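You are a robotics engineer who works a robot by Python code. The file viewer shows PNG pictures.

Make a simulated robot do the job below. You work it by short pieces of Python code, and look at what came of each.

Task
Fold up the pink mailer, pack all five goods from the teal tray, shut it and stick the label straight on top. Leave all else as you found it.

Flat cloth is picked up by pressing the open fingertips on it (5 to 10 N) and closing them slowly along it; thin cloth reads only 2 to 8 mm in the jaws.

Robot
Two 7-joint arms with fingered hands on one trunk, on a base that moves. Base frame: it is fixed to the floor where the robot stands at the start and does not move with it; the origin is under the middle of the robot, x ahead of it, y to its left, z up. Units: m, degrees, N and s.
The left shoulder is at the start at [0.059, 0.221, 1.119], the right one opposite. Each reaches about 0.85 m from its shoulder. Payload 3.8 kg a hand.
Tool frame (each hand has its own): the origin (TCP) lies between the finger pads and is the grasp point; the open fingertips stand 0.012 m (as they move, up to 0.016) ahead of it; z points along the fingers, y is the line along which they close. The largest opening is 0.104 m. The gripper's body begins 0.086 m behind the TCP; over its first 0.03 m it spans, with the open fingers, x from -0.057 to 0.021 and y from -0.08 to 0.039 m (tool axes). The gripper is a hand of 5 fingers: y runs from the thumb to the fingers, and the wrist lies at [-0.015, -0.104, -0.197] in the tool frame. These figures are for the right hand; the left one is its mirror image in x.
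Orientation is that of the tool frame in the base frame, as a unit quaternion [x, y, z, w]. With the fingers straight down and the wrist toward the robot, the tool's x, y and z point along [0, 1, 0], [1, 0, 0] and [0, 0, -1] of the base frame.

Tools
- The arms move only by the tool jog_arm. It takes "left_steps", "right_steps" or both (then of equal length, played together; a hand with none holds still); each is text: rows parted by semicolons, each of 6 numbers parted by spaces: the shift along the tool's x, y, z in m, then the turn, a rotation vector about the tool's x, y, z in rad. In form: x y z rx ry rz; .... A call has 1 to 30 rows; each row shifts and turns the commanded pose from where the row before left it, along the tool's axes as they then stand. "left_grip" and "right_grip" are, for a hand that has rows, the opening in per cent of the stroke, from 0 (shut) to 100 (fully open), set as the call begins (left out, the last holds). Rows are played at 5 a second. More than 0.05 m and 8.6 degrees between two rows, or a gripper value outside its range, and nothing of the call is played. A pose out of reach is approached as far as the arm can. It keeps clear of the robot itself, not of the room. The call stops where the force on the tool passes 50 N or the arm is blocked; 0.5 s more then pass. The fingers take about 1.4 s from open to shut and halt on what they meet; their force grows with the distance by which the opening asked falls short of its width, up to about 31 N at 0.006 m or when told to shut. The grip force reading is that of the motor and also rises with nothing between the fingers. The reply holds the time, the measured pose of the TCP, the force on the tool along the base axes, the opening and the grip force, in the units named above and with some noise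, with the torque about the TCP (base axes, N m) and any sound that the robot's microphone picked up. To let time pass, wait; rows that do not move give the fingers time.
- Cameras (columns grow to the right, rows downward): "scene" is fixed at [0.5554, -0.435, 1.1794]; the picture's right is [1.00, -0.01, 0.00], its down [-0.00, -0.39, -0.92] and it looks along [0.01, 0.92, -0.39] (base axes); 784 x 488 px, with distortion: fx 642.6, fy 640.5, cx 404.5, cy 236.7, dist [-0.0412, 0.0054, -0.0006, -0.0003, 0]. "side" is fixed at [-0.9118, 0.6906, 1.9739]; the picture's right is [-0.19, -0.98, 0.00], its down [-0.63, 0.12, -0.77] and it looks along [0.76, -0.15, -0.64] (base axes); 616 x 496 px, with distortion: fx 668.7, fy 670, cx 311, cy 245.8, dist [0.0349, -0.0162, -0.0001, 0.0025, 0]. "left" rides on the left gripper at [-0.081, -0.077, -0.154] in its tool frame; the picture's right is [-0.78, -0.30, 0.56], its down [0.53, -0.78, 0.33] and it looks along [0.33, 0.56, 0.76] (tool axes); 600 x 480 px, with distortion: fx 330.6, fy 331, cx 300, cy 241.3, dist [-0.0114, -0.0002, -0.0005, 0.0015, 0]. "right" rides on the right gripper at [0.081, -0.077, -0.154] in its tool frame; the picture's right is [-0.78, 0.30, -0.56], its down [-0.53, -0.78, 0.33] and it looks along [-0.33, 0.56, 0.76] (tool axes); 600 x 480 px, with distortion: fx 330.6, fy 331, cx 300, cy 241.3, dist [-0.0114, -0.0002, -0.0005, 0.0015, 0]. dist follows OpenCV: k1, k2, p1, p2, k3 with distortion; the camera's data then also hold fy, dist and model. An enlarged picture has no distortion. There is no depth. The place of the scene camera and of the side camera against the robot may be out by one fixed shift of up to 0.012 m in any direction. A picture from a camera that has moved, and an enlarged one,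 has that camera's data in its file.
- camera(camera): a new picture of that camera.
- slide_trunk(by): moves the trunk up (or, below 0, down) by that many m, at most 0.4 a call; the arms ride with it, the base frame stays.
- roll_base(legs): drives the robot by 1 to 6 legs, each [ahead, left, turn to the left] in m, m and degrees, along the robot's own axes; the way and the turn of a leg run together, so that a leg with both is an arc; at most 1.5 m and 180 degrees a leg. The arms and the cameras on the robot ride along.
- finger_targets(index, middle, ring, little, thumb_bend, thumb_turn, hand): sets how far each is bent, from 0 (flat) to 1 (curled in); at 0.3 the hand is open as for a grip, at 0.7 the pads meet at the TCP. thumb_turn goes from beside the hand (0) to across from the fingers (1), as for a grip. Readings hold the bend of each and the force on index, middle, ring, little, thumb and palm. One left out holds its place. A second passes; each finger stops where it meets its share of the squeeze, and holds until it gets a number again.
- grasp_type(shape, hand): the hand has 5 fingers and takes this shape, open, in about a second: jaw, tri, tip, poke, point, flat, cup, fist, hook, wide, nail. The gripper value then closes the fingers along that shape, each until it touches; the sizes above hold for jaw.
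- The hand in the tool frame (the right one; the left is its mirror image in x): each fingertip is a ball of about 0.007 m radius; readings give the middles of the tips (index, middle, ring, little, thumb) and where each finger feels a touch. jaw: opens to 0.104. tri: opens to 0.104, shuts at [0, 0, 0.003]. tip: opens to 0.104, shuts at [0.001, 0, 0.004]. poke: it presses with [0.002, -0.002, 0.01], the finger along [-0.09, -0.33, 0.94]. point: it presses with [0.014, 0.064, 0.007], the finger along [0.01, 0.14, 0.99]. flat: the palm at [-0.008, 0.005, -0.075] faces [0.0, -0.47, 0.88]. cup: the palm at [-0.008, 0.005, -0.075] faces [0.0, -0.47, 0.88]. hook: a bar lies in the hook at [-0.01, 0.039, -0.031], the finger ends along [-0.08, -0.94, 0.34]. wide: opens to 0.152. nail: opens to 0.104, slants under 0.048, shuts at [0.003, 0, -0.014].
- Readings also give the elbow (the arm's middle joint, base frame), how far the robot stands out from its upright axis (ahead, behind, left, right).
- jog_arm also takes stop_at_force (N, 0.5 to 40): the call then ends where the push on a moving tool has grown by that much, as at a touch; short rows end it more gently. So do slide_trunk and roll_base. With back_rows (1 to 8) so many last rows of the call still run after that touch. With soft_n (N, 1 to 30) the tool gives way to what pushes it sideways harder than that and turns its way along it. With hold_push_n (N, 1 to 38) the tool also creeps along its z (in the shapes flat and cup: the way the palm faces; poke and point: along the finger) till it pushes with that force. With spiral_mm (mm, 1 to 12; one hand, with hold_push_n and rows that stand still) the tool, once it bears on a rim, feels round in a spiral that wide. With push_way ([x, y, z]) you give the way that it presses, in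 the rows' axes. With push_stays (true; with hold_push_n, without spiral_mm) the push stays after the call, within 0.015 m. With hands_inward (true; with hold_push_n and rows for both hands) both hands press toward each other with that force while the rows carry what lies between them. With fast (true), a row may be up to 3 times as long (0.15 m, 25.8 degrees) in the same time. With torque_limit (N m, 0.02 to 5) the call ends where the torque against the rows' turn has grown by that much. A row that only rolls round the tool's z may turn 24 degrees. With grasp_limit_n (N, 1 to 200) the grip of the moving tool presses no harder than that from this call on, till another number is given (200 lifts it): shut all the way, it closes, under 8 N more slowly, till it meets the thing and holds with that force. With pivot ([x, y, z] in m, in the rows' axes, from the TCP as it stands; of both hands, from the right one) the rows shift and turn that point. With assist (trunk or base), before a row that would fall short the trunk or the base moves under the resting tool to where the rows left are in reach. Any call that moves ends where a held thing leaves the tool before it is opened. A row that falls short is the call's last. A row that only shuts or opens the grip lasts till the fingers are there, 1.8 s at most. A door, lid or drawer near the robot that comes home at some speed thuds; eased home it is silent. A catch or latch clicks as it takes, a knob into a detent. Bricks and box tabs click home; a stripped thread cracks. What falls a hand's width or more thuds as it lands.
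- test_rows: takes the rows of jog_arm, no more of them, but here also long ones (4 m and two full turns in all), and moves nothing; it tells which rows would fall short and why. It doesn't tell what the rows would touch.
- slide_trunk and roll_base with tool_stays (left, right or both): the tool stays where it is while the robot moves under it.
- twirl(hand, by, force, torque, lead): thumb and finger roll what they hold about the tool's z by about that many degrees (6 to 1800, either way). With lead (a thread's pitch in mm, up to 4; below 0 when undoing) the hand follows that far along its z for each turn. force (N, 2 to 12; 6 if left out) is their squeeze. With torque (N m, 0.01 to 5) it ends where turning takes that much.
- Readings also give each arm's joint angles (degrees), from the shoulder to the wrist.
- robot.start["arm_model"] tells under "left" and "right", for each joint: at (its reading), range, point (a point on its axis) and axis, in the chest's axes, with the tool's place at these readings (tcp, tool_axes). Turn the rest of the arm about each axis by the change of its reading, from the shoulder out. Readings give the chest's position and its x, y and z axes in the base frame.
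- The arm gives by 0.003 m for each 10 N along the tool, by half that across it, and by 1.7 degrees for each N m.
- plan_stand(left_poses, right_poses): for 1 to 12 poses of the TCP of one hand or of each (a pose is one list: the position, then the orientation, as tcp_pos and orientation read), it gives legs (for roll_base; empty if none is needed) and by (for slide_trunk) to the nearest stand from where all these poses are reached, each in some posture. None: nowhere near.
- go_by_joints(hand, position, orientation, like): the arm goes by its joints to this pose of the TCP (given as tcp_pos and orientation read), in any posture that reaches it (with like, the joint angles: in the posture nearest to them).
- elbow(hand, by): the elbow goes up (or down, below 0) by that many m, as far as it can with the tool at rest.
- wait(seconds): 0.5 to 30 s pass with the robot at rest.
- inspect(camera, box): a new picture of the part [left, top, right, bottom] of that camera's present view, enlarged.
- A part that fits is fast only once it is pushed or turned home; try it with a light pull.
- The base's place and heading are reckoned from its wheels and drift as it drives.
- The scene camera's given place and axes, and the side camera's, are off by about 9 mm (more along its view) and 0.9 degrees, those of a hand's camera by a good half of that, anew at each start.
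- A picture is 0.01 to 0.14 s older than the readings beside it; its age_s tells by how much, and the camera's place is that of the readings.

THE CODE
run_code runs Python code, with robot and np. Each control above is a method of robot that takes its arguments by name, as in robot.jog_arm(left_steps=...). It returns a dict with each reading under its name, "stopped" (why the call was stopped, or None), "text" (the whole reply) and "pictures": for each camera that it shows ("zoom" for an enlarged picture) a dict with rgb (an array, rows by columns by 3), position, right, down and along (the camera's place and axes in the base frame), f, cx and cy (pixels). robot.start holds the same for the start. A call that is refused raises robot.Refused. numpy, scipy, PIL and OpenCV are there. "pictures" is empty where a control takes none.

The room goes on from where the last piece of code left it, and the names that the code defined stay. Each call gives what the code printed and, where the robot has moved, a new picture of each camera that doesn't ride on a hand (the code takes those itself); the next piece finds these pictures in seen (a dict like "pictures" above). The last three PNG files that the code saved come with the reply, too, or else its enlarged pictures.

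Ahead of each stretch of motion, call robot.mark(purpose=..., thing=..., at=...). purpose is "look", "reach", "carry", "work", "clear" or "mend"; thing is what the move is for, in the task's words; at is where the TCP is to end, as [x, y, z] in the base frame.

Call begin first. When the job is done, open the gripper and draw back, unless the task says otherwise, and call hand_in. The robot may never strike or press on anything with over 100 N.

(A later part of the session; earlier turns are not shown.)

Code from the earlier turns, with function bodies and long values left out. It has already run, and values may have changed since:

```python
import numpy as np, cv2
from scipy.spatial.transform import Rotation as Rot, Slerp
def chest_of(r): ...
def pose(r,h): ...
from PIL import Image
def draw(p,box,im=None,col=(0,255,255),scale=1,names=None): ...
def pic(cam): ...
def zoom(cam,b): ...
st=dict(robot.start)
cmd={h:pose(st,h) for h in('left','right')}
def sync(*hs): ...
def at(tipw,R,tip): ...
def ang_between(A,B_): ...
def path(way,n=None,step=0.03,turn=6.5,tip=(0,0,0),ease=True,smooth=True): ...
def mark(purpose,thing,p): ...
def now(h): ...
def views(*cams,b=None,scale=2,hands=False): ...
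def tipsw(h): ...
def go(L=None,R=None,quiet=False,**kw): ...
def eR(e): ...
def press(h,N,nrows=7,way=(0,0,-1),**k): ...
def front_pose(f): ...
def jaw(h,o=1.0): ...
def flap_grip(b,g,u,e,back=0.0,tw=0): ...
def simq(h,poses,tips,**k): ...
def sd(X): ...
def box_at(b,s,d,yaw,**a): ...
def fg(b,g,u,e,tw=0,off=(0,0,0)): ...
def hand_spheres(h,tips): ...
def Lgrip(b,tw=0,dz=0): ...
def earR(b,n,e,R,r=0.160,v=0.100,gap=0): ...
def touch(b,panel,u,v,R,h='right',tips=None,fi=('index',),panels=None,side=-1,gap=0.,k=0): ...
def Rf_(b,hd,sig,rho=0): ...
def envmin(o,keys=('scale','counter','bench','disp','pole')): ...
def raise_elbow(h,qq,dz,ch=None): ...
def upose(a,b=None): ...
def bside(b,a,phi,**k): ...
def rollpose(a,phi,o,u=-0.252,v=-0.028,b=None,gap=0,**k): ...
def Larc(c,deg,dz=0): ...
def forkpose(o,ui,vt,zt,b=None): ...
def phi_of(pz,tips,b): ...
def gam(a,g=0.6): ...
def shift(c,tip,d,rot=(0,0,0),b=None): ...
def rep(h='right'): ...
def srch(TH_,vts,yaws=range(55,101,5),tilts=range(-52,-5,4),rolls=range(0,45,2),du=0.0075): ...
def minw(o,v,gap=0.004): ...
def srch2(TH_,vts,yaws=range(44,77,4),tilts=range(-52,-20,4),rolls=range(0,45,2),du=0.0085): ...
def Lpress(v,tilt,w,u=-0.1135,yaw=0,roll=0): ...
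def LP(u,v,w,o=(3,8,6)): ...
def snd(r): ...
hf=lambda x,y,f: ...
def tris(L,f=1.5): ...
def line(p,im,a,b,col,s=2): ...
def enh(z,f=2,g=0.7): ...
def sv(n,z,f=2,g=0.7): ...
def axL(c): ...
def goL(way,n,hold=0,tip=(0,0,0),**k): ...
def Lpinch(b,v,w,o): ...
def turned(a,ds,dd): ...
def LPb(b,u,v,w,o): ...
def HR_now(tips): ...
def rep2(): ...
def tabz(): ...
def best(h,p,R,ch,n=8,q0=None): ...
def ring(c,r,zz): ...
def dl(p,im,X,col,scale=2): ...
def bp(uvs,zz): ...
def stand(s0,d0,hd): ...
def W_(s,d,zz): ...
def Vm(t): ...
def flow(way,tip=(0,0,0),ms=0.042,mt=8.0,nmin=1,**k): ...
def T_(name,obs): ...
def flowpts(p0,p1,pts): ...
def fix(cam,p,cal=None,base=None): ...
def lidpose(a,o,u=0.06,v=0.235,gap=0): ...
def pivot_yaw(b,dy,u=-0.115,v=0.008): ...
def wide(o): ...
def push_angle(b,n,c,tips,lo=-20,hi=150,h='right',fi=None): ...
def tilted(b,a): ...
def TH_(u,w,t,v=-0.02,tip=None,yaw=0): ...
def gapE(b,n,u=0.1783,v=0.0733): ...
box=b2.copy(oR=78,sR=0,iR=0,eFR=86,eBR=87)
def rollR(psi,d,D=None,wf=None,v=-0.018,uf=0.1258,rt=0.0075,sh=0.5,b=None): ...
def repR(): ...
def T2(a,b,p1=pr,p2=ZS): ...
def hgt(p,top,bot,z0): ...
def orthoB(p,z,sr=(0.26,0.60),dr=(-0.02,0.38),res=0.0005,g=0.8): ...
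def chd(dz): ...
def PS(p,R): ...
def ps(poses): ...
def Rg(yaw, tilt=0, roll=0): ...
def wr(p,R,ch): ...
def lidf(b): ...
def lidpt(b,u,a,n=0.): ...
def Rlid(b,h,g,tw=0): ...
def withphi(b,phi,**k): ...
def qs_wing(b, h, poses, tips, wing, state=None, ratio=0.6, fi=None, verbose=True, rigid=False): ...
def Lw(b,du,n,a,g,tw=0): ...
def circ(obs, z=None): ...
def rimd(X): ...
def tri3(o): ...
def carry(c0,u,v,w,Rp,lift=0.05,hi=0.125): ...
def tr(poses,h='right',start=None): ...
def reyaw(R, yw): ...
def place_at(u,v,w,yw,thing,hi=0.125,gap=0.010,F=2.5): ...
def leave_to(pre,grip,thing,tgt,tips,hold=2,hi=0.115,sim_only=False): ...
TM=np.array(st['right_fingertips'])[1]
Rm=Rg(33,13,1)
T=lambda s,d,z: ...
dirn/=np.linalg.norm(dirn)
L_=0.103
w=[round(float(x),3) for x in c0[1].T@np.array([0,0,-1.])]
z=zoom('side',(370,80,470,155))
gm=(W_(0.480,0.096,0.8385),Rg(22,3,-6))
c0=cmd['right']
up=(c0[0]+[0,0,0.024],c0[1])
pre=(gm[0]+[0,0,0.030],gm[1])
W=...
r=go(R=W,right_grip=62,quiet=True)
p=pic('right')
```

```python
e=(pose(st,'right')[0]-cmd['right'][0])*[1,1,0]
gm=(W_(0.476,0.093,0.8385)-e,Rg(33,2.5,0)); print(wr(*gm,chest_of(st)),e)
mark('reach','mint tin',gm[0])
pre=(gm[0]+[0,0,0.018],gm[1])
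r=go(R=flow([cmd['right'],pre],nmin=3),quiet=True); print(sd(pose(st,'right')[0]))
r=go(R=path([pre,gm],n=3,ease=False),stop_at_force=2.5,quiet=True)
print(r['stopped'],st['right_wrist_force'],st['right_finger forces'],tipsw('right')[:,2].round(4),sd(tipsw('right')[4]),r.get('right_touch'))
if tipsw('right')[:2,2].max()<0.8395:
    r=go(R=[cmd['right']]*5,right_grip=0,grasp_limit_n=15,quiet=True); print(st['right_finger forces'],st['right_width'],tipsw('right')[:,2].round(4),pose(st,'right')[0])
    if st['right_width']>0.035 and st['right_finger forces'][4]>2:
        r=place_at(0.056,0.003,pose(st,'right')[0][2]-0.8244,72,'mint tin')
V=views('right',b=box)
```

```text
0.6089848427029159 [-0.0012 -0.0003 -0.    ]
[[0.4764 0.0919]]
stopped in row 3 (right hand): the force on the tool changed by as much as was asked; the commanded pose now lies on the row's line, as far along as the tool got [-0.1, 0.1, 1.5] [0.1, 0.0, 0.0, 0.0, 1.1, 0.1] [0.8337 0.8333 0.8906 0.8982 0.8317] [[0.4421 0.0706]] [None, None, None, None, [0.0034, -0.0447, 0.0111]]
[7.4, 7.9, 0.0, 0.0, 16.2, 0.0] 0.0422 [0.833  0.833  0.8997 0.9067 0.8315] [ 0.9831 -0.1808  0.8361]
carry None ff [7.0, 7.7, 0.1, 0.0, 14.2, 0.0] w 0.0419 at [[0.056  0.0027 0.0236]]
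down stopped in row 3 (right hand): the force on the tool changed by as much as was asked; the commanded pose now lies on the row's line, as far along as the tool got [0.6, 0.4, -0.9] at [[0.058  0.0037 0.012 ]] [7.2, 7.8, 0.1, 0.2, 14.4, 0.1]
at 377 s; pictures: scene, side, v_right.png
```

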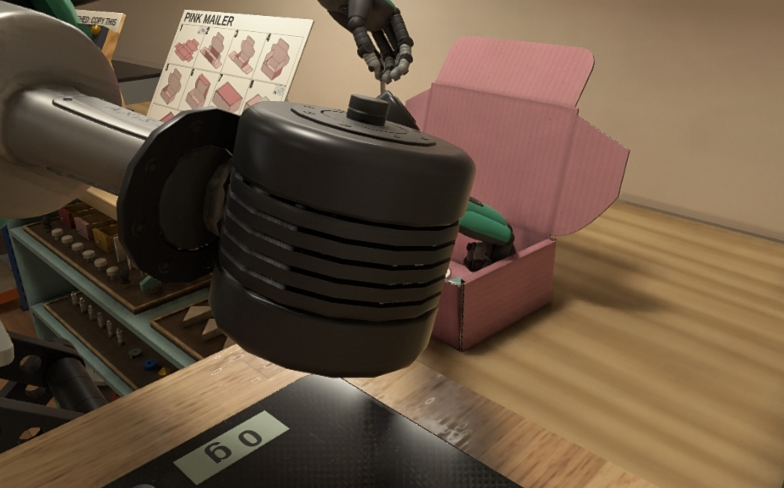

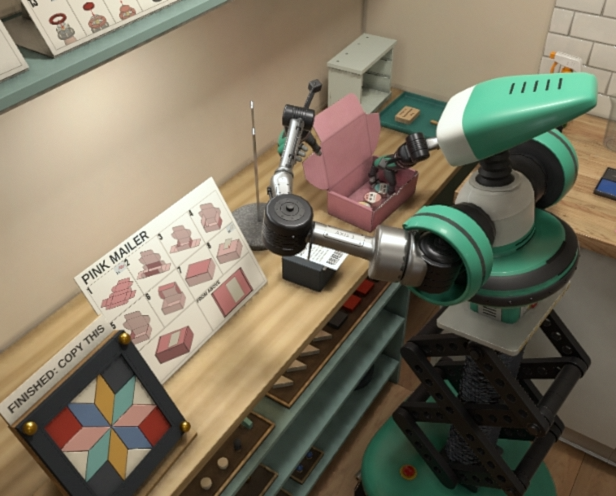

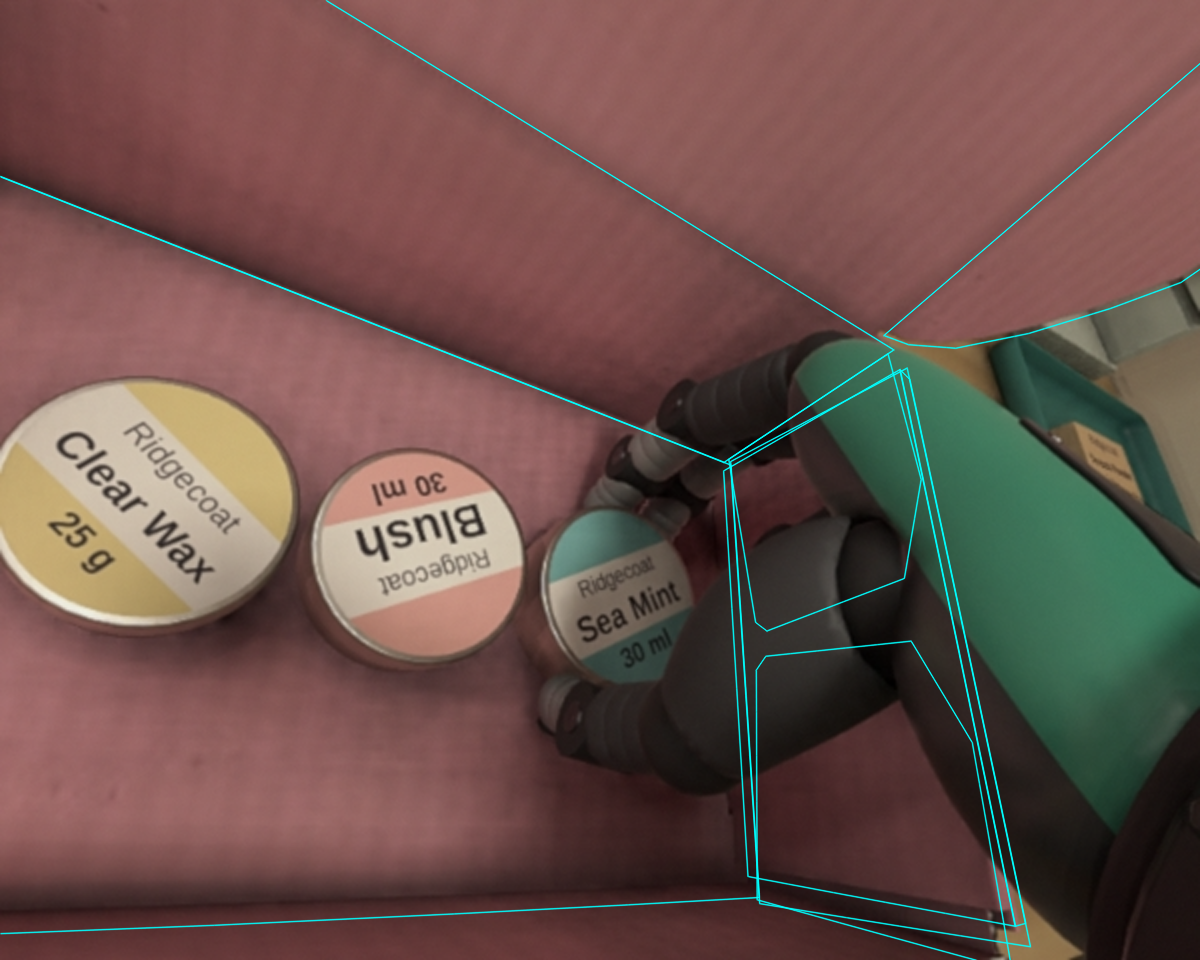

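```python
sync('right')
def gcart(s,yw,tl,ro,o=0.53):
    R=Rg(yw,tl,ro); T=tri3(o); mid=(T[0]+T[4])/2
    return at(W_(s,0.2595,0.8335),R,mid)
for s,yw,tl,ro in[(0.410,90,6,50),(0.410,90,6,55),(0.405,90,6,48),(0.405,90,5,45),(0.40,90,5,42)]:
    c=gcart(s,yw,tl,ro); T=tri3(0.53)@c[1].T+c[0]
    print(s,tl,ro,'wr %.3f'%wr(*c,chest_of(st)),T[:,2].round(4),sd(T)[[0,1,4]].tolist(),tr([(box.P(0.056,0,0.11),cmd['right'][1]),(W_(0.3,0.2,0.92),Rg(80,3,35)),c]))
gc=gcart(0.405,90,6,48); pre=(gc[0]+[0,0,0.03],gc[1])
W=leave_to(pre,70,'carton',gc[0],tri3(0.7),hold=3,sim_only=True)
o,qg=simq('right',W+[gc],tri3(0.7),thr=0.03,every=100)
for yw in(90,80,70):
  for u in(0.02,0.035):
    Rp=reyaw(gc[1],yw); print(yw,u)
    C1=flow(carry(gc,u,0.003,0.020+gc[0][2]-0.8225,Rp,hi=0.135),ms=0.045)
    o,q2=simq('right',C1,tri3(0.53),box=box,other=now('left'),thr=0.015,q0=qg,skip=('floor','bench','tray'),every=2); print(envmin(o))
```

```text
0.41 6 50 wr 0.605 [0.8332 0.8471 0.8933 0.9053 0.8338] [[0.4074, 0.2946], [0.4193, 0.294], [0.4126, 0.2244]] OK
0.41 6 55 wr 0.601 [0.833  0.8479 0.8908 0.9029 0.834 ] [[0.4078, 0.2947], [0.4184, 0.2939], [0.4122, 0.2243]] OK
0.405 6 48 wr 0.603 [0.8333 0.8468 0.8942 0.9061 0.8337] [[0.4023, 0.2946], [0.4146, 0.294], [0.4077, 0.2244]] OK
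0.405 5 45 wr 0.608 [0.8328 0.8457 0.8956 0.9074 0.8342] [[0.4021, 0.2946], [0.4151, 0.2943], [0.4079, 0.2244]] OK
0.4 5 42 wr 0.608 [0.833  0.8452 0.8966 0.9083 0.834 ] [[0.3969, 0.2946], [0.4106, 0.2943], [0.4031, 0.2244]]  row 3 (row 3: joint 3, 7 at its end (1 is at the shoulder); short by 0.005 m and 0.0 degrees; another posture of the arm reaches the last pose; with 
   0  little/iR:-5 little/sR:-2 little/oR:4 palm/sR:4 palm/iR:6 little/eBR:6 ring/iR:7 little/eFR:7 ring/sR:10 palm/oR:11 
   1  little/iR:-5 little/sR:-2 little/oR:4 palm/sR:4 palm/iR:6 little/eBR:6 ring/iR:7 little/eFR:7 ring/sR:10 palm/oR:11 
   2  little/iR:-5 little/sR:-2 little/oR:4 palm/sR:4 palm/iR:6 little/eBR:6 ring/iR:7 little/eFR:7 ring/sR:10 palm/oR:11 
   3  little/iR:0 little/sR:3 ring/iR:9 little/oR:10 
   21   ('q', [97.0, 56.0, -113.0, 45.0, -133.0, 20.0, -169.0], 'elb', [0.24, -0.25, 0.27])
22 {'scale': 90, 'counter': 104, 'bench': 3, 'disp': 226, 'pole': 306} OK
   0  thumb/bench:3 middle/bench:5 index/bench:5 
   22  thumb/bench:4 index/bench:6 middle/bench:19 index/tray:23 middle/tray:23 ('q', [92.0, 53.0, -112.0, 40.0, -136.0, 17.0, -164.0], 'elb', [0.23, -0.24, 0.26])
90 0.02
   21  cam/oL:14 ('q', [98.0, 40.0, -112.0, 121.0, -154.0, 108.0, -113.0], 'elb', [0.18, -0.19, 0.28])
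{'scale': 115, 'counter': 121, 'bench': 26, 'disp': 98, 'pole': 266}
90 0.035
   20  cam/oL:0 cam/eFL:2 cam/F:5 cam/sL:5 cam/iL:11 ('q', [99.0, 43.0, -112.0, 122.0, -155.0, 106.0, -114.0], 'elb', [0.2, -0.2, 0.28])
{'scale': 116, 'counter': 120, 'bench': 26, 'disp': 113, 'pole': 275}
80 0.02
   21  middle/B:13 middle/lid:13 ('q', [106.0, 33.0, -119.0, 114.0, -140.0, 110.0, -102.0], 'elb', [0.15, -0.17, 0.31])
{'scale': 115, 'counter': 123, 'bench': 26, 'disp': 90, 'pole': 234}
80 0.035
   20  cam/oL:10 middle/B:13 middle/lid:13 cam/sL:13 cam/eFL:14 ('q', [105.0, 36.0, -117.0, 116.0, -143.0, 110.0, -104.0], 'elb', [0.17, -0.18, 0.3])
{'scale': 116, 'counter': 124, 'bench': 26, 'disp': 105, 'pole': 241}
70 0.02
   21  middle/B:11 middle/lid:11 index/B:14 ('q', [111.0, 25.0, -124.0, 107.0, -126.0, 109.0, -94.0], 'elb', [0.12, -0.16, 0.33])
{'scale': 115, 'counter': 123, 'bench': 26, 'disp': 88, 'pole': 202}
70 0.035
   20  middle/B:11 middle/lid:11 index/B:14 ('q', [110.0, 29.0, -123.0, 108.0, -129.0, 109.0, -96.0], 'elb', [0.13, -0.16, 0.33])
{'scale': 116, 'counter': 124, 'bench': 26, 'disp': 103, 'pole': 209}
at 377 s; pictures: scene, side
```

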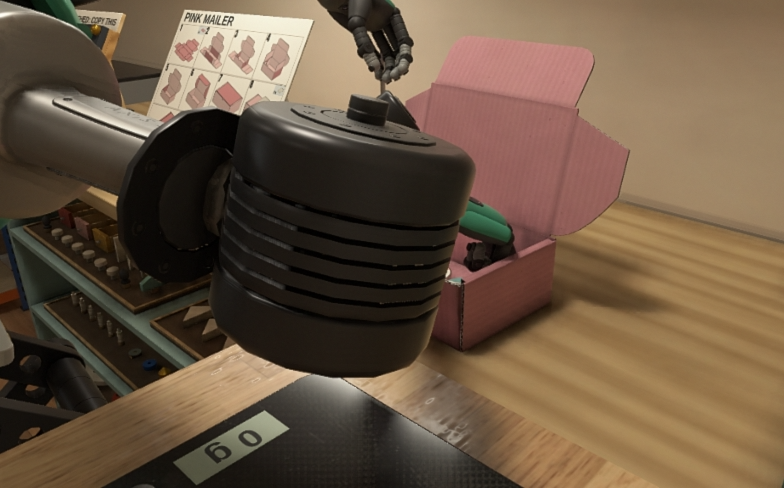

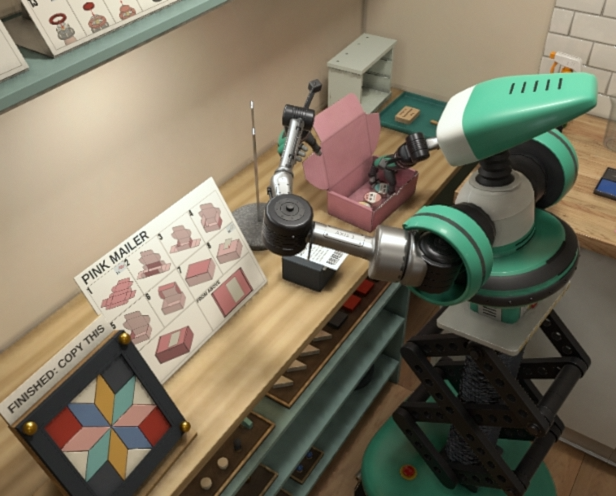

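```python
gc=gcart(0.410,90,6,52); pre=(gc[0]+[0,0,0.028],gc[1])
r=leave_to(pre,65,'carton',gc[0],tri3(0.65),hold=3)
print(sd(tipsw('right')),tipsw('right')[:,2].round(4),ang_between(pose(st,'right')[1],pre[1]))
p=pic('right'); sv('c.png',p,2,0.8); Image.fromarray(orthoB(p,0.841)).save('b.png')
```

```text
0  little/iR:-5 little/sR:-2 little/oR:4 palm/sR:4 palm/iR:6 little/eBR:6 ring/iR:7 little/eFR:7 ring/sR:10 palm/oR:11 
   1  little/iR:-5 little/sR:-2 little/oR:4 palm/sR:4 palm/iR:6 little/eBR:6 ring/iR:7 little/eFR:7 ring/sR:10 palm/oR:11 
   2  little/iR:-5 little/sR:-2 little/oR:4 palm/sR:4 palm/iR:6 little/eBR:6 ring/iR:7 little/eFR:7 ring/sR:10 palm/oR:11 
   3  little/iR:0 little/sR:3 ring/iR:9 little/oR:10 
   21   ('q', [87.0, 57.0, -96.0, 45.0, -147.0, 24.0, -168.0], 'elb', [0.24, -0.25, 0.25])
22 {'scale': 90, 'counter': 104, 'bench': 3, 'disp': 226, 'pole': 306} OK
None err [ 0.3  1.7 -1. ] [88.6, 56.5, -99.1, 44.7, -146.8, 22.5, -165.7] [0.5653, -0.1198, 1.0821]
[[0.4061 0.3025]
 [0.4166 0.301 ]
 [0.3807 0.248 ]
 [0.3821 0.2445]
 [0.4111 0.2192]] [0.8612 0.8745 0.9195 0.9311 0.86  ] 0.39497180195277304
at 383 s; pictures: scene, side, c.png, b.png
```

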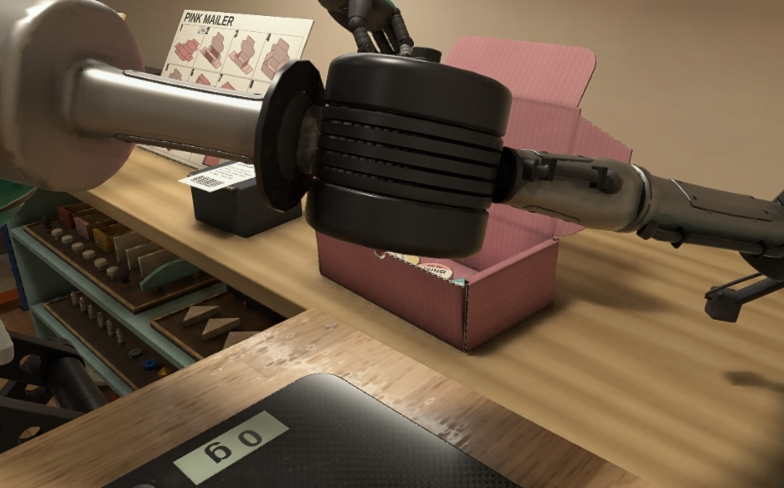

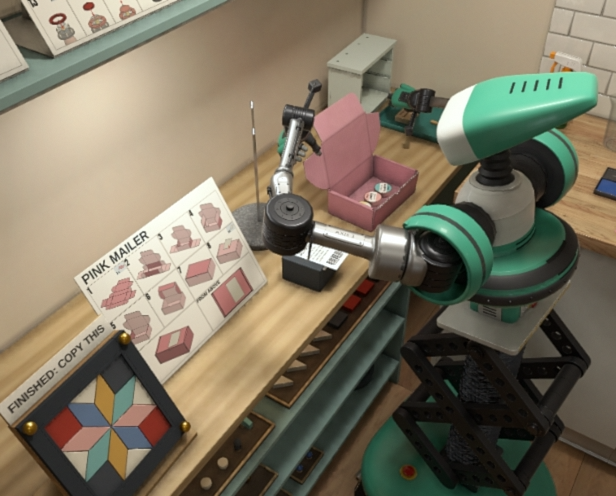

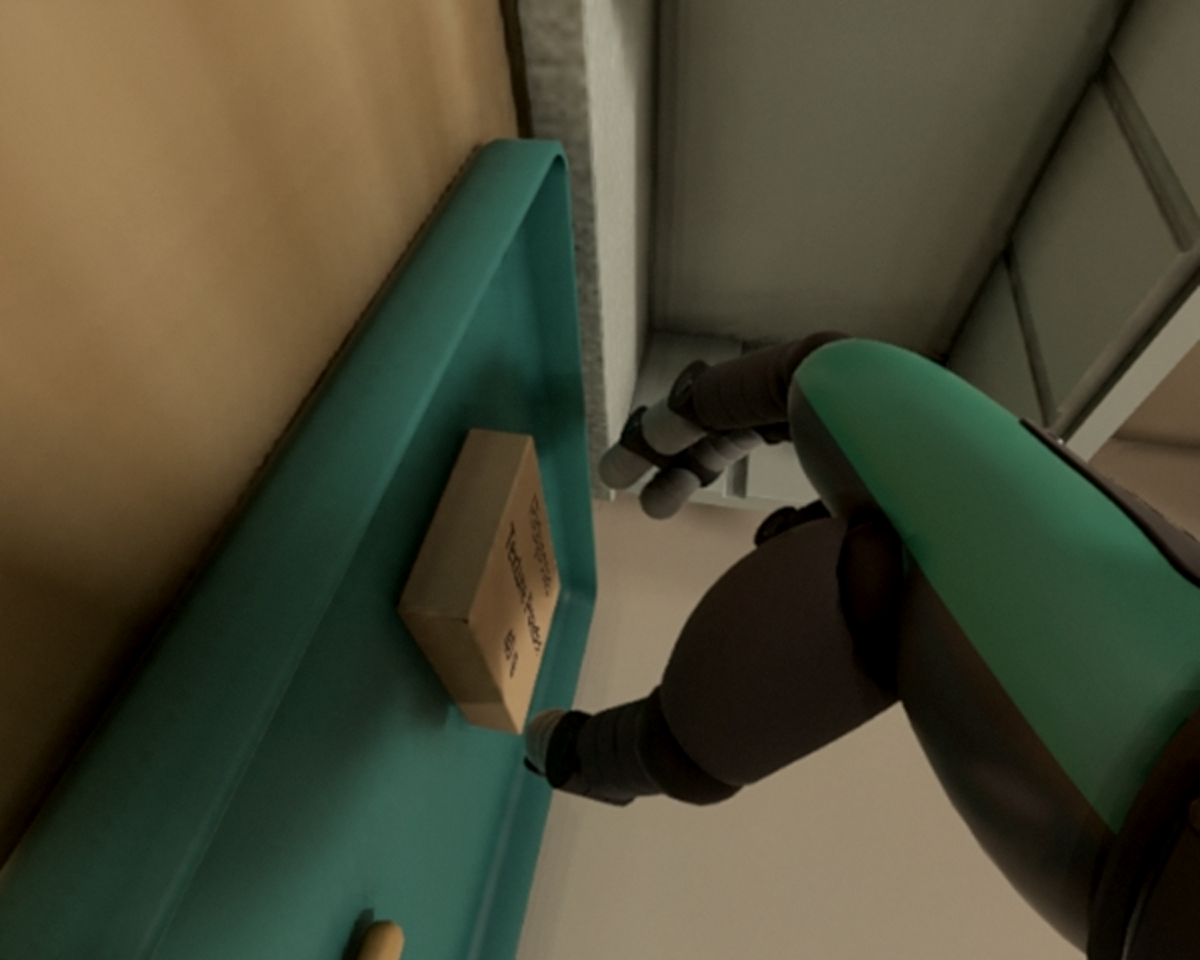

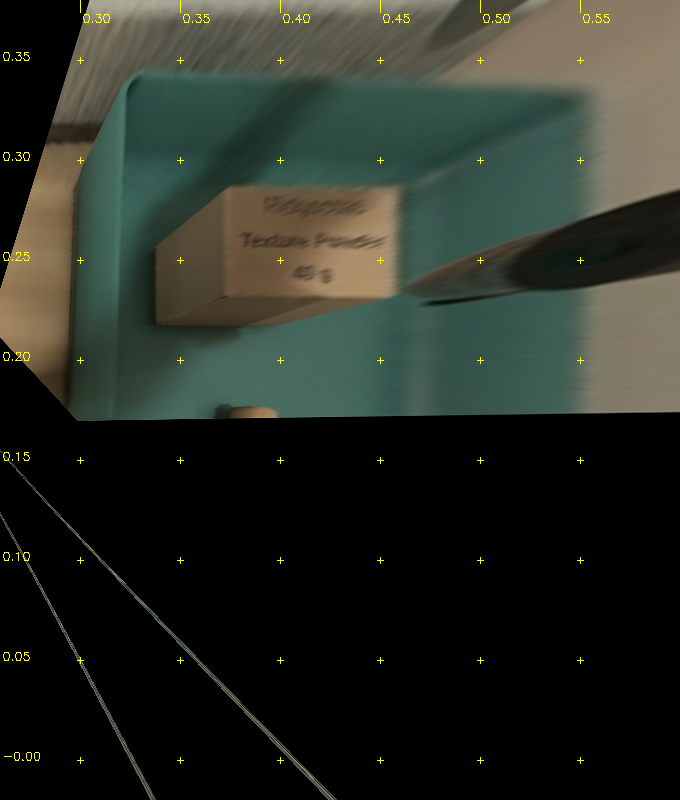

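```python
e=(pose(st,'right')[0]-cmd['right'][0])*[1,1,0]
g2=(gc[0]-e+[0,0,-0.001],gc[1])
r=go(R=path([cmd['right'],g2],n=5,ease=False),stop_at_force=2.5,quiet=True)
print(r['stopped'],st['right_wrist_force'],st['right_finger forces'],tipsw('right')[:,2].round(4),sd(tipsw('right')),r.get('right_touch'))
if tipsw('right')[[0,4],2].max()<0.836:
    r=go(R=[cmd['right']]*5,right_grip=0,grasp_limit_n=16,quiet=True); print(r['stopped'],st['right_finger forces'],st['right_width'],tipsw('right')[:,2].round(4),sd(tipsw('right')),r.get('right_touch'),st['right_wrist_force'])
p=pic('right'); sv('c.png',p,2,0.8)
z1=zoom('side',(290,85,425,240)); z2=zoom('scene',(300,180,570,360))
Image.fromarray(draw(z1,box,scale=2,names=['lid','flap','wL','wR','B','F','oL','oR'])).save('a.png')
Image.fromarray(draw(z2,box,scale=2,names=['lid','flap','wL','wR','B','F','oL','oR'])).save('b.png')
```

```text
None [-0.6, 0.2, 0.8] [0.1, 0.0, 0.1, 0.0, 0.4, 0.0] [0.8341 0.8474 0.8924 0.904  0.8329] [[0.4064 0.3   ]
 [0.4168 0.2985]
 [0.381  0.2455]
 [0.3823 0.2421]
 [0.4114 0.2167]] [None, None, None, None, [0.0044, -0.0465, 0.0107]]
None [7.8, 9.1, 0.0, 0.0, 15.5, 0.1] 0.0457 [0.8335 0.8469 0.8974 0.9082 0.835 ] [[0.4069 0.2895]
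 [0.4173 0.2867]
 [0.3753 0.2448]
 [0.3776 0.2414]
 [0.4121 0.2257]] [[0.0087, 0.0258, 0.0032], [-0.0065, 0.0274, 0.0094], None, None, [0.0006, -0.0286, 0.0026]] [-0.9, -0.1, 2.9]
at 387 s; pictures: scene, side, c.png, a.png, b.png
```

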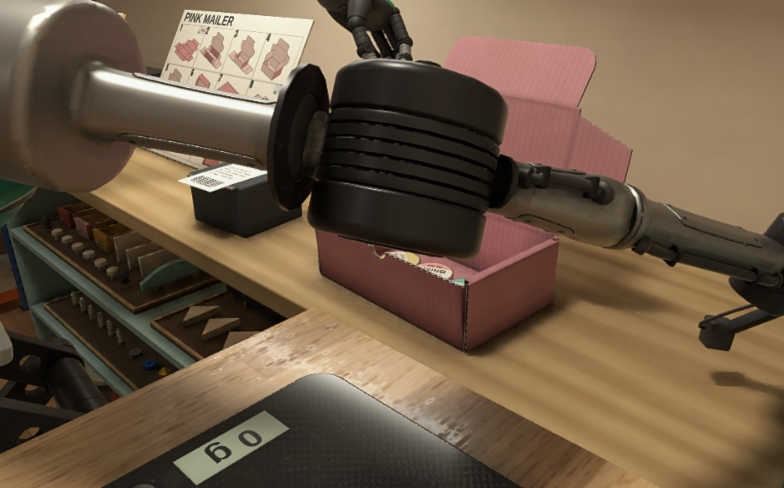

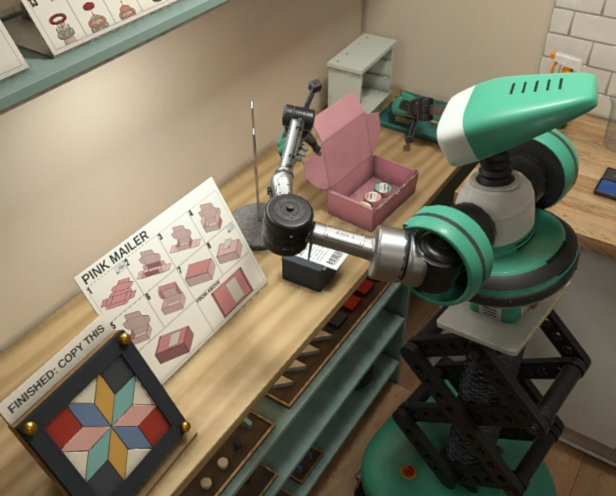

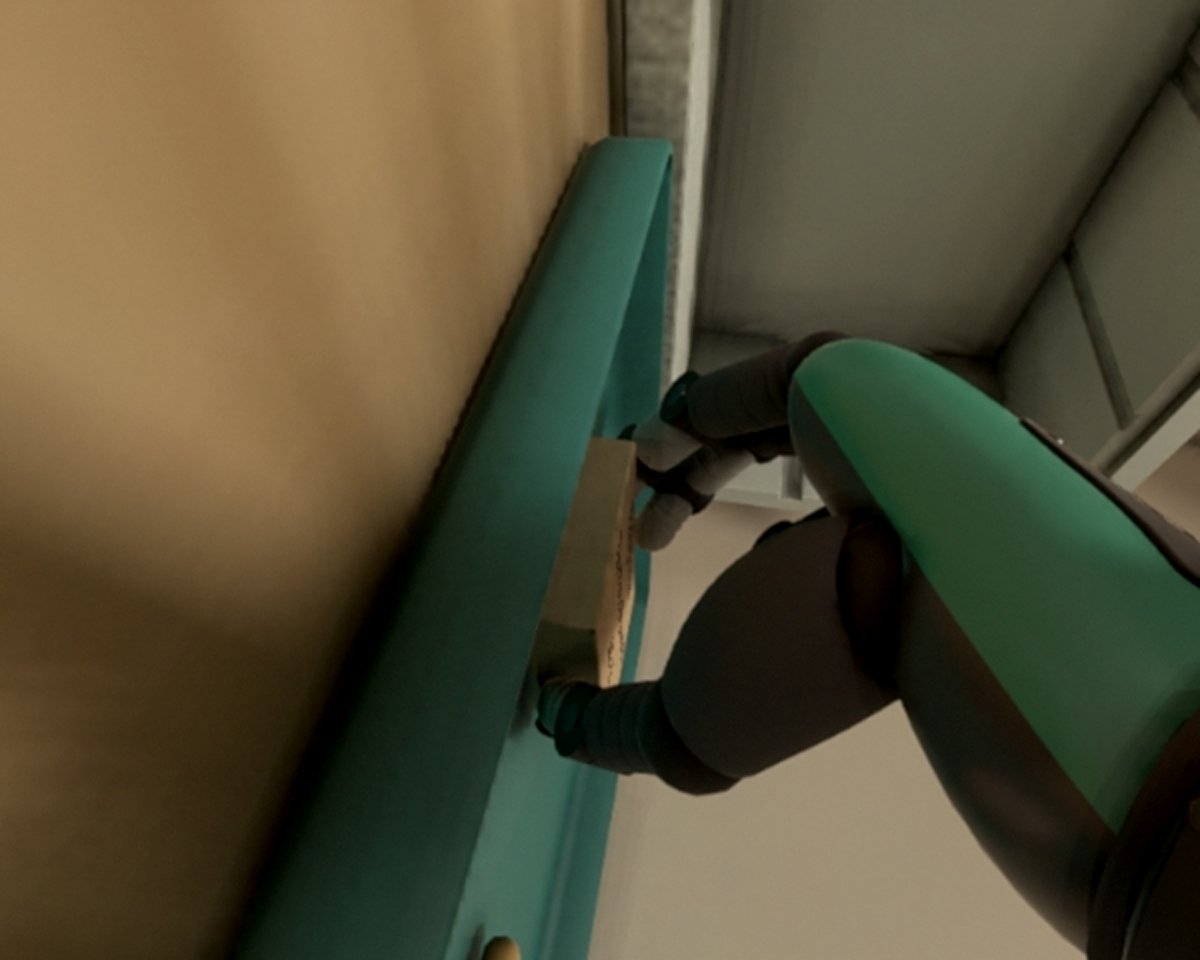

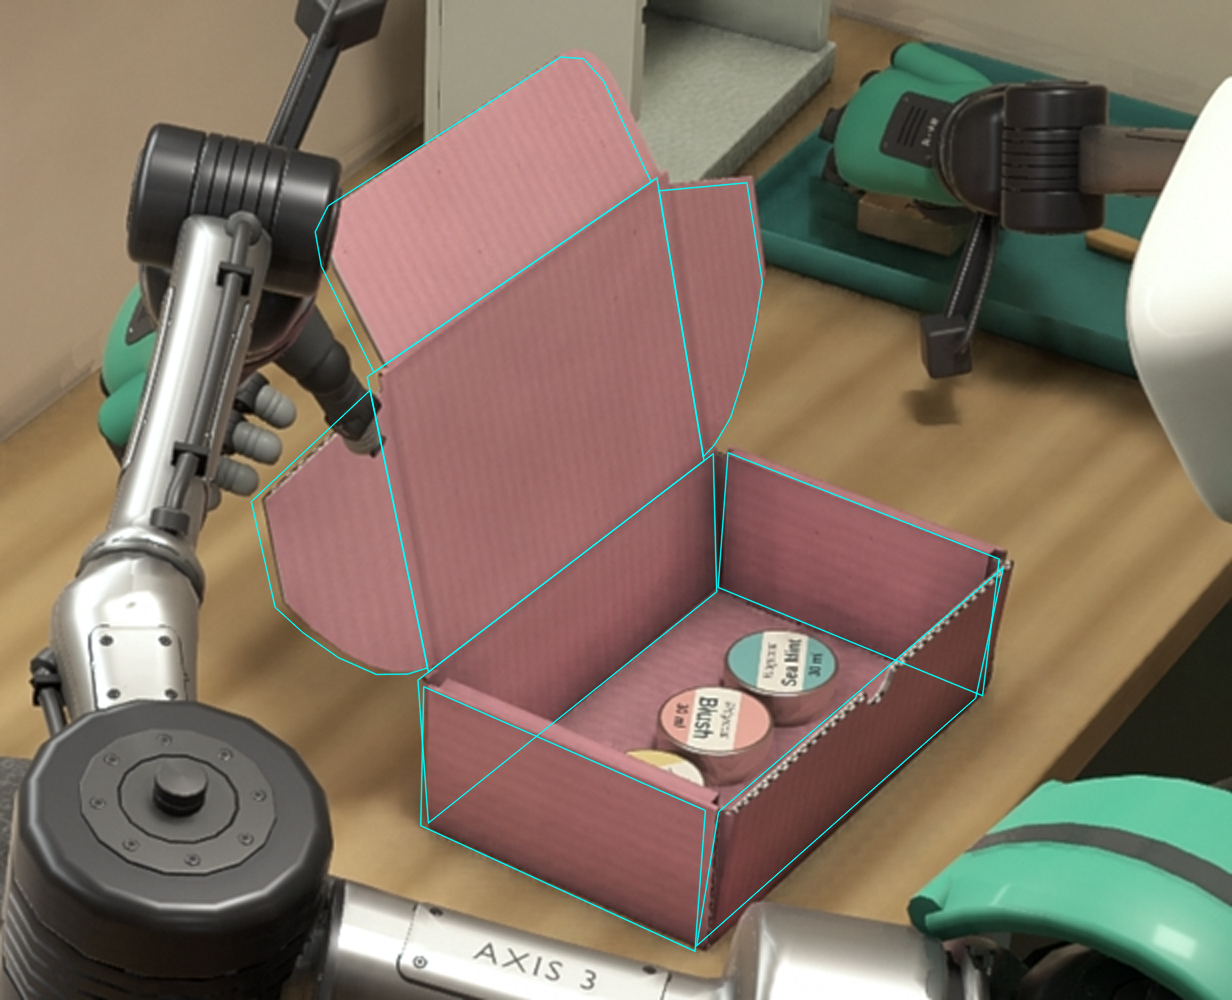

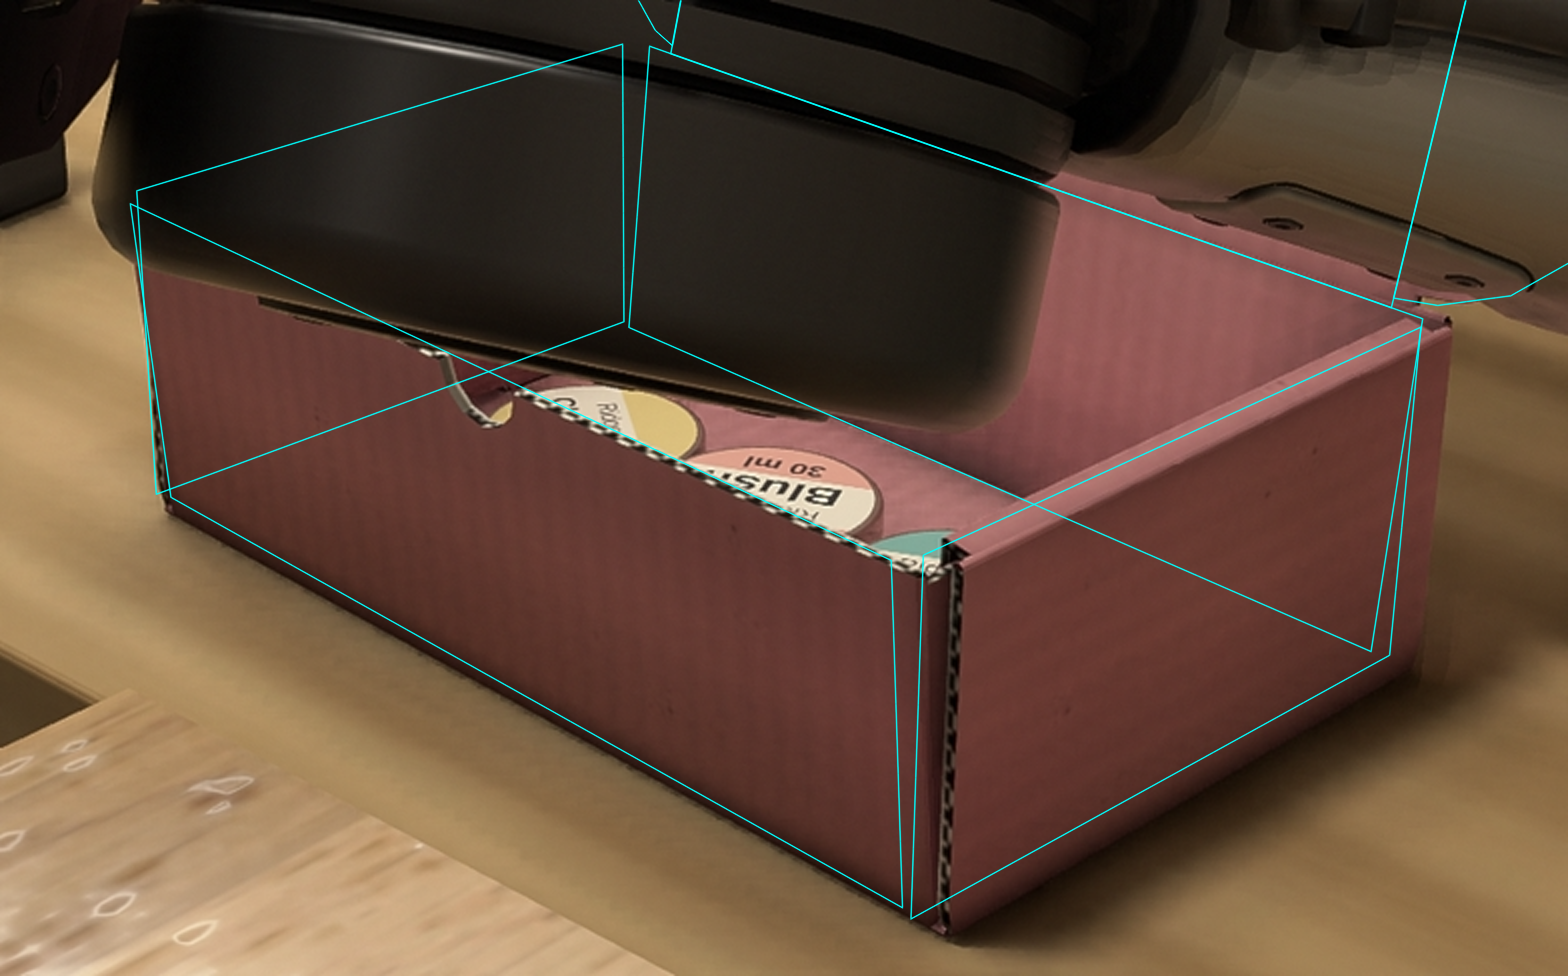

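```python
box.c=box.P(0.004,0,0)
c0=cmd['right']; Rp=reyaw(c0[1],88); wpl=0.021+pose(st,'right')[0][2]-0.8225
mark('carry','carton',box.P(0.012,0.003,wpl))
way=carry(c0,0.012,0.003,wpl+0.022,Rp,hi=0.14)
C1=flow(way,ms=0.042); print(len(C1),tr(C1[:30]),[round(float(c[0][2]),3) for c in C1[:6]])
r=go(R=C1[:4],quiet=True); print(r['stopped'],st['right_finger forces'],st['right_width'],st['right_wrist_force'],r.get('right_touch'))
p=pic('right'); sv('c.png',p,2,0.7)
```

```text
23 OK [0.859, 0.881, 0.893, 0.903, 0.912, 0.922]
None [8.4, 7.8, 0.0, 0.0, 15.3, 0.0] 0.045 [-0.6, 0.3, -0.3] [[0.0093, 0.0265, 0.0038], [-0.0055, 0.0271, 0.0094], None, None, [0.0005, -0.0279, 0.0031]]
at 388 s; pictures: scene, side, c.png
```

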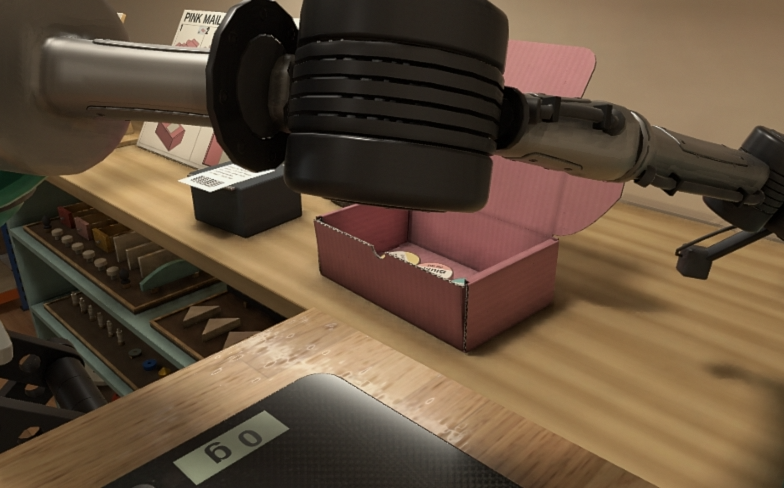

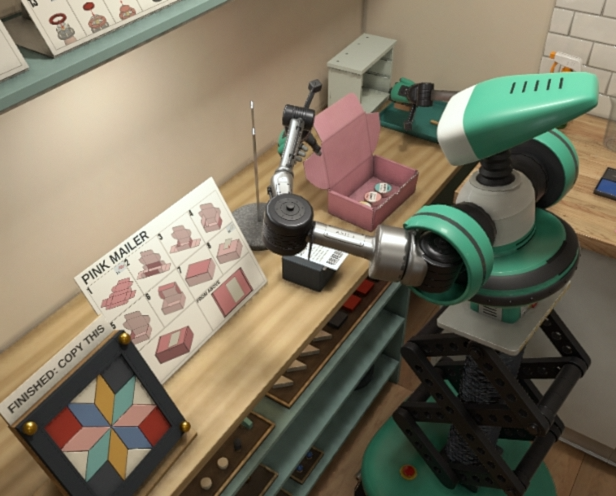

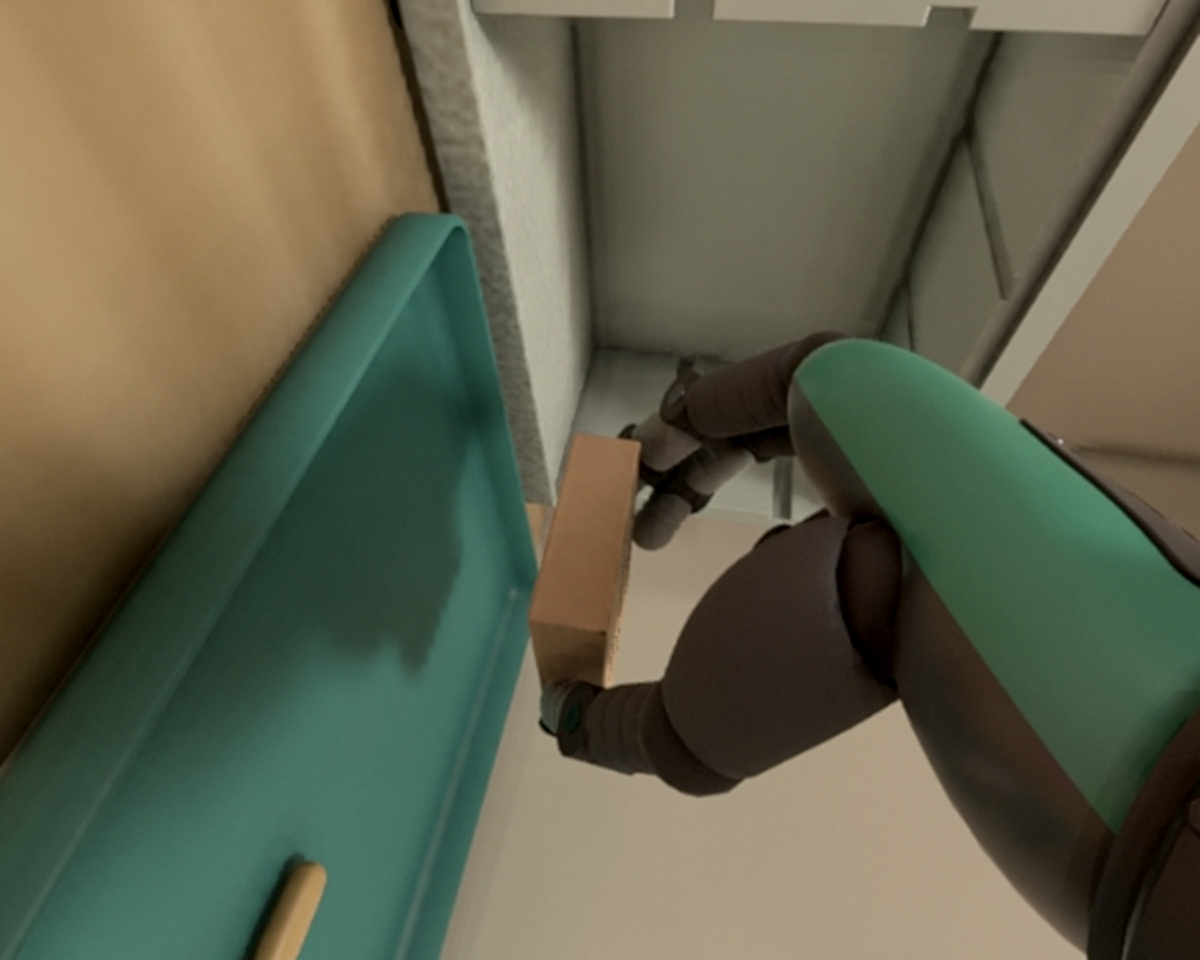

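```python
o,q2=simq('right',C1[4:]+[(box.P(0.012,0.003,wpl-0.003),Rp)],tri3(0.55),box=box,other=now('left'),thr=0.016,skip=('floor','bench','tray')); print(envmin(o))
ok=min(min(box.dist(n,S[:,:3]).__sub__(S[:,3]).min() for n in('F','B','oL','sL','oR','sR','lid','wR')) for S,N in o); print(ok)
if ok>0.008:
    r=go(R=C1[4:],quiet=True); print(r['stopped'],st['right_finger forces'],st['right_width'],box.inv(pose(st,'right')[0]),st['right_joint angles']); snd(r)
    if not r['stopped']:
        r=go(R=path([cmd['right'],(box.P(0.012,0.003,wpl-0.006),Rp)],n=5,ease=False),stop_at_force=2.5,quiet=True)
        print('down',r['stopped'],st['right_wrist_force'],'at',box.inv(pose(st,'right')[0]).round(4),wpl,st['right_finger forces']); snd(r)
V=views('left'); z1=zoom('side',(290,85,425,240)); sv('a.png',z1,2,0.8)
```

```text
19  palm/iL:12 palm/sL:12 middle/B:14 middle/lid:14 ('q', [103.0, 34.0, -118.0, 117.0, -149.0, 110.0, -109.0], 'elb', [0.15, -0.18, 0.3])
{'scale': 135, 'counter': 119, 'bench': 25, 'disp': 89, 'pole': 257}
0.011851281014727676
None [8.6, 8.2, 0.0, 0.0, 15.1, 0.1] 0.0448 [[0.0098 0.0019 0.0598]] [114.1, 30.1, -125.7, 119.1, -138.9, 106.5, -103.4]
down stopped in row 5 (right hand): the force on the tool changed by as much as was asked; the commanded pose now lies on the row's line, as far along as the tool got [1.1, 0.7, 0.7] at [[0.0115 0.0029 0.0341]] 0.03820000000000001 [8.7, 10.6, 0.1, 0.0, 15.0, 0.0]
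at 394 s; pictures: scene, side, v_left.png, a.png
```

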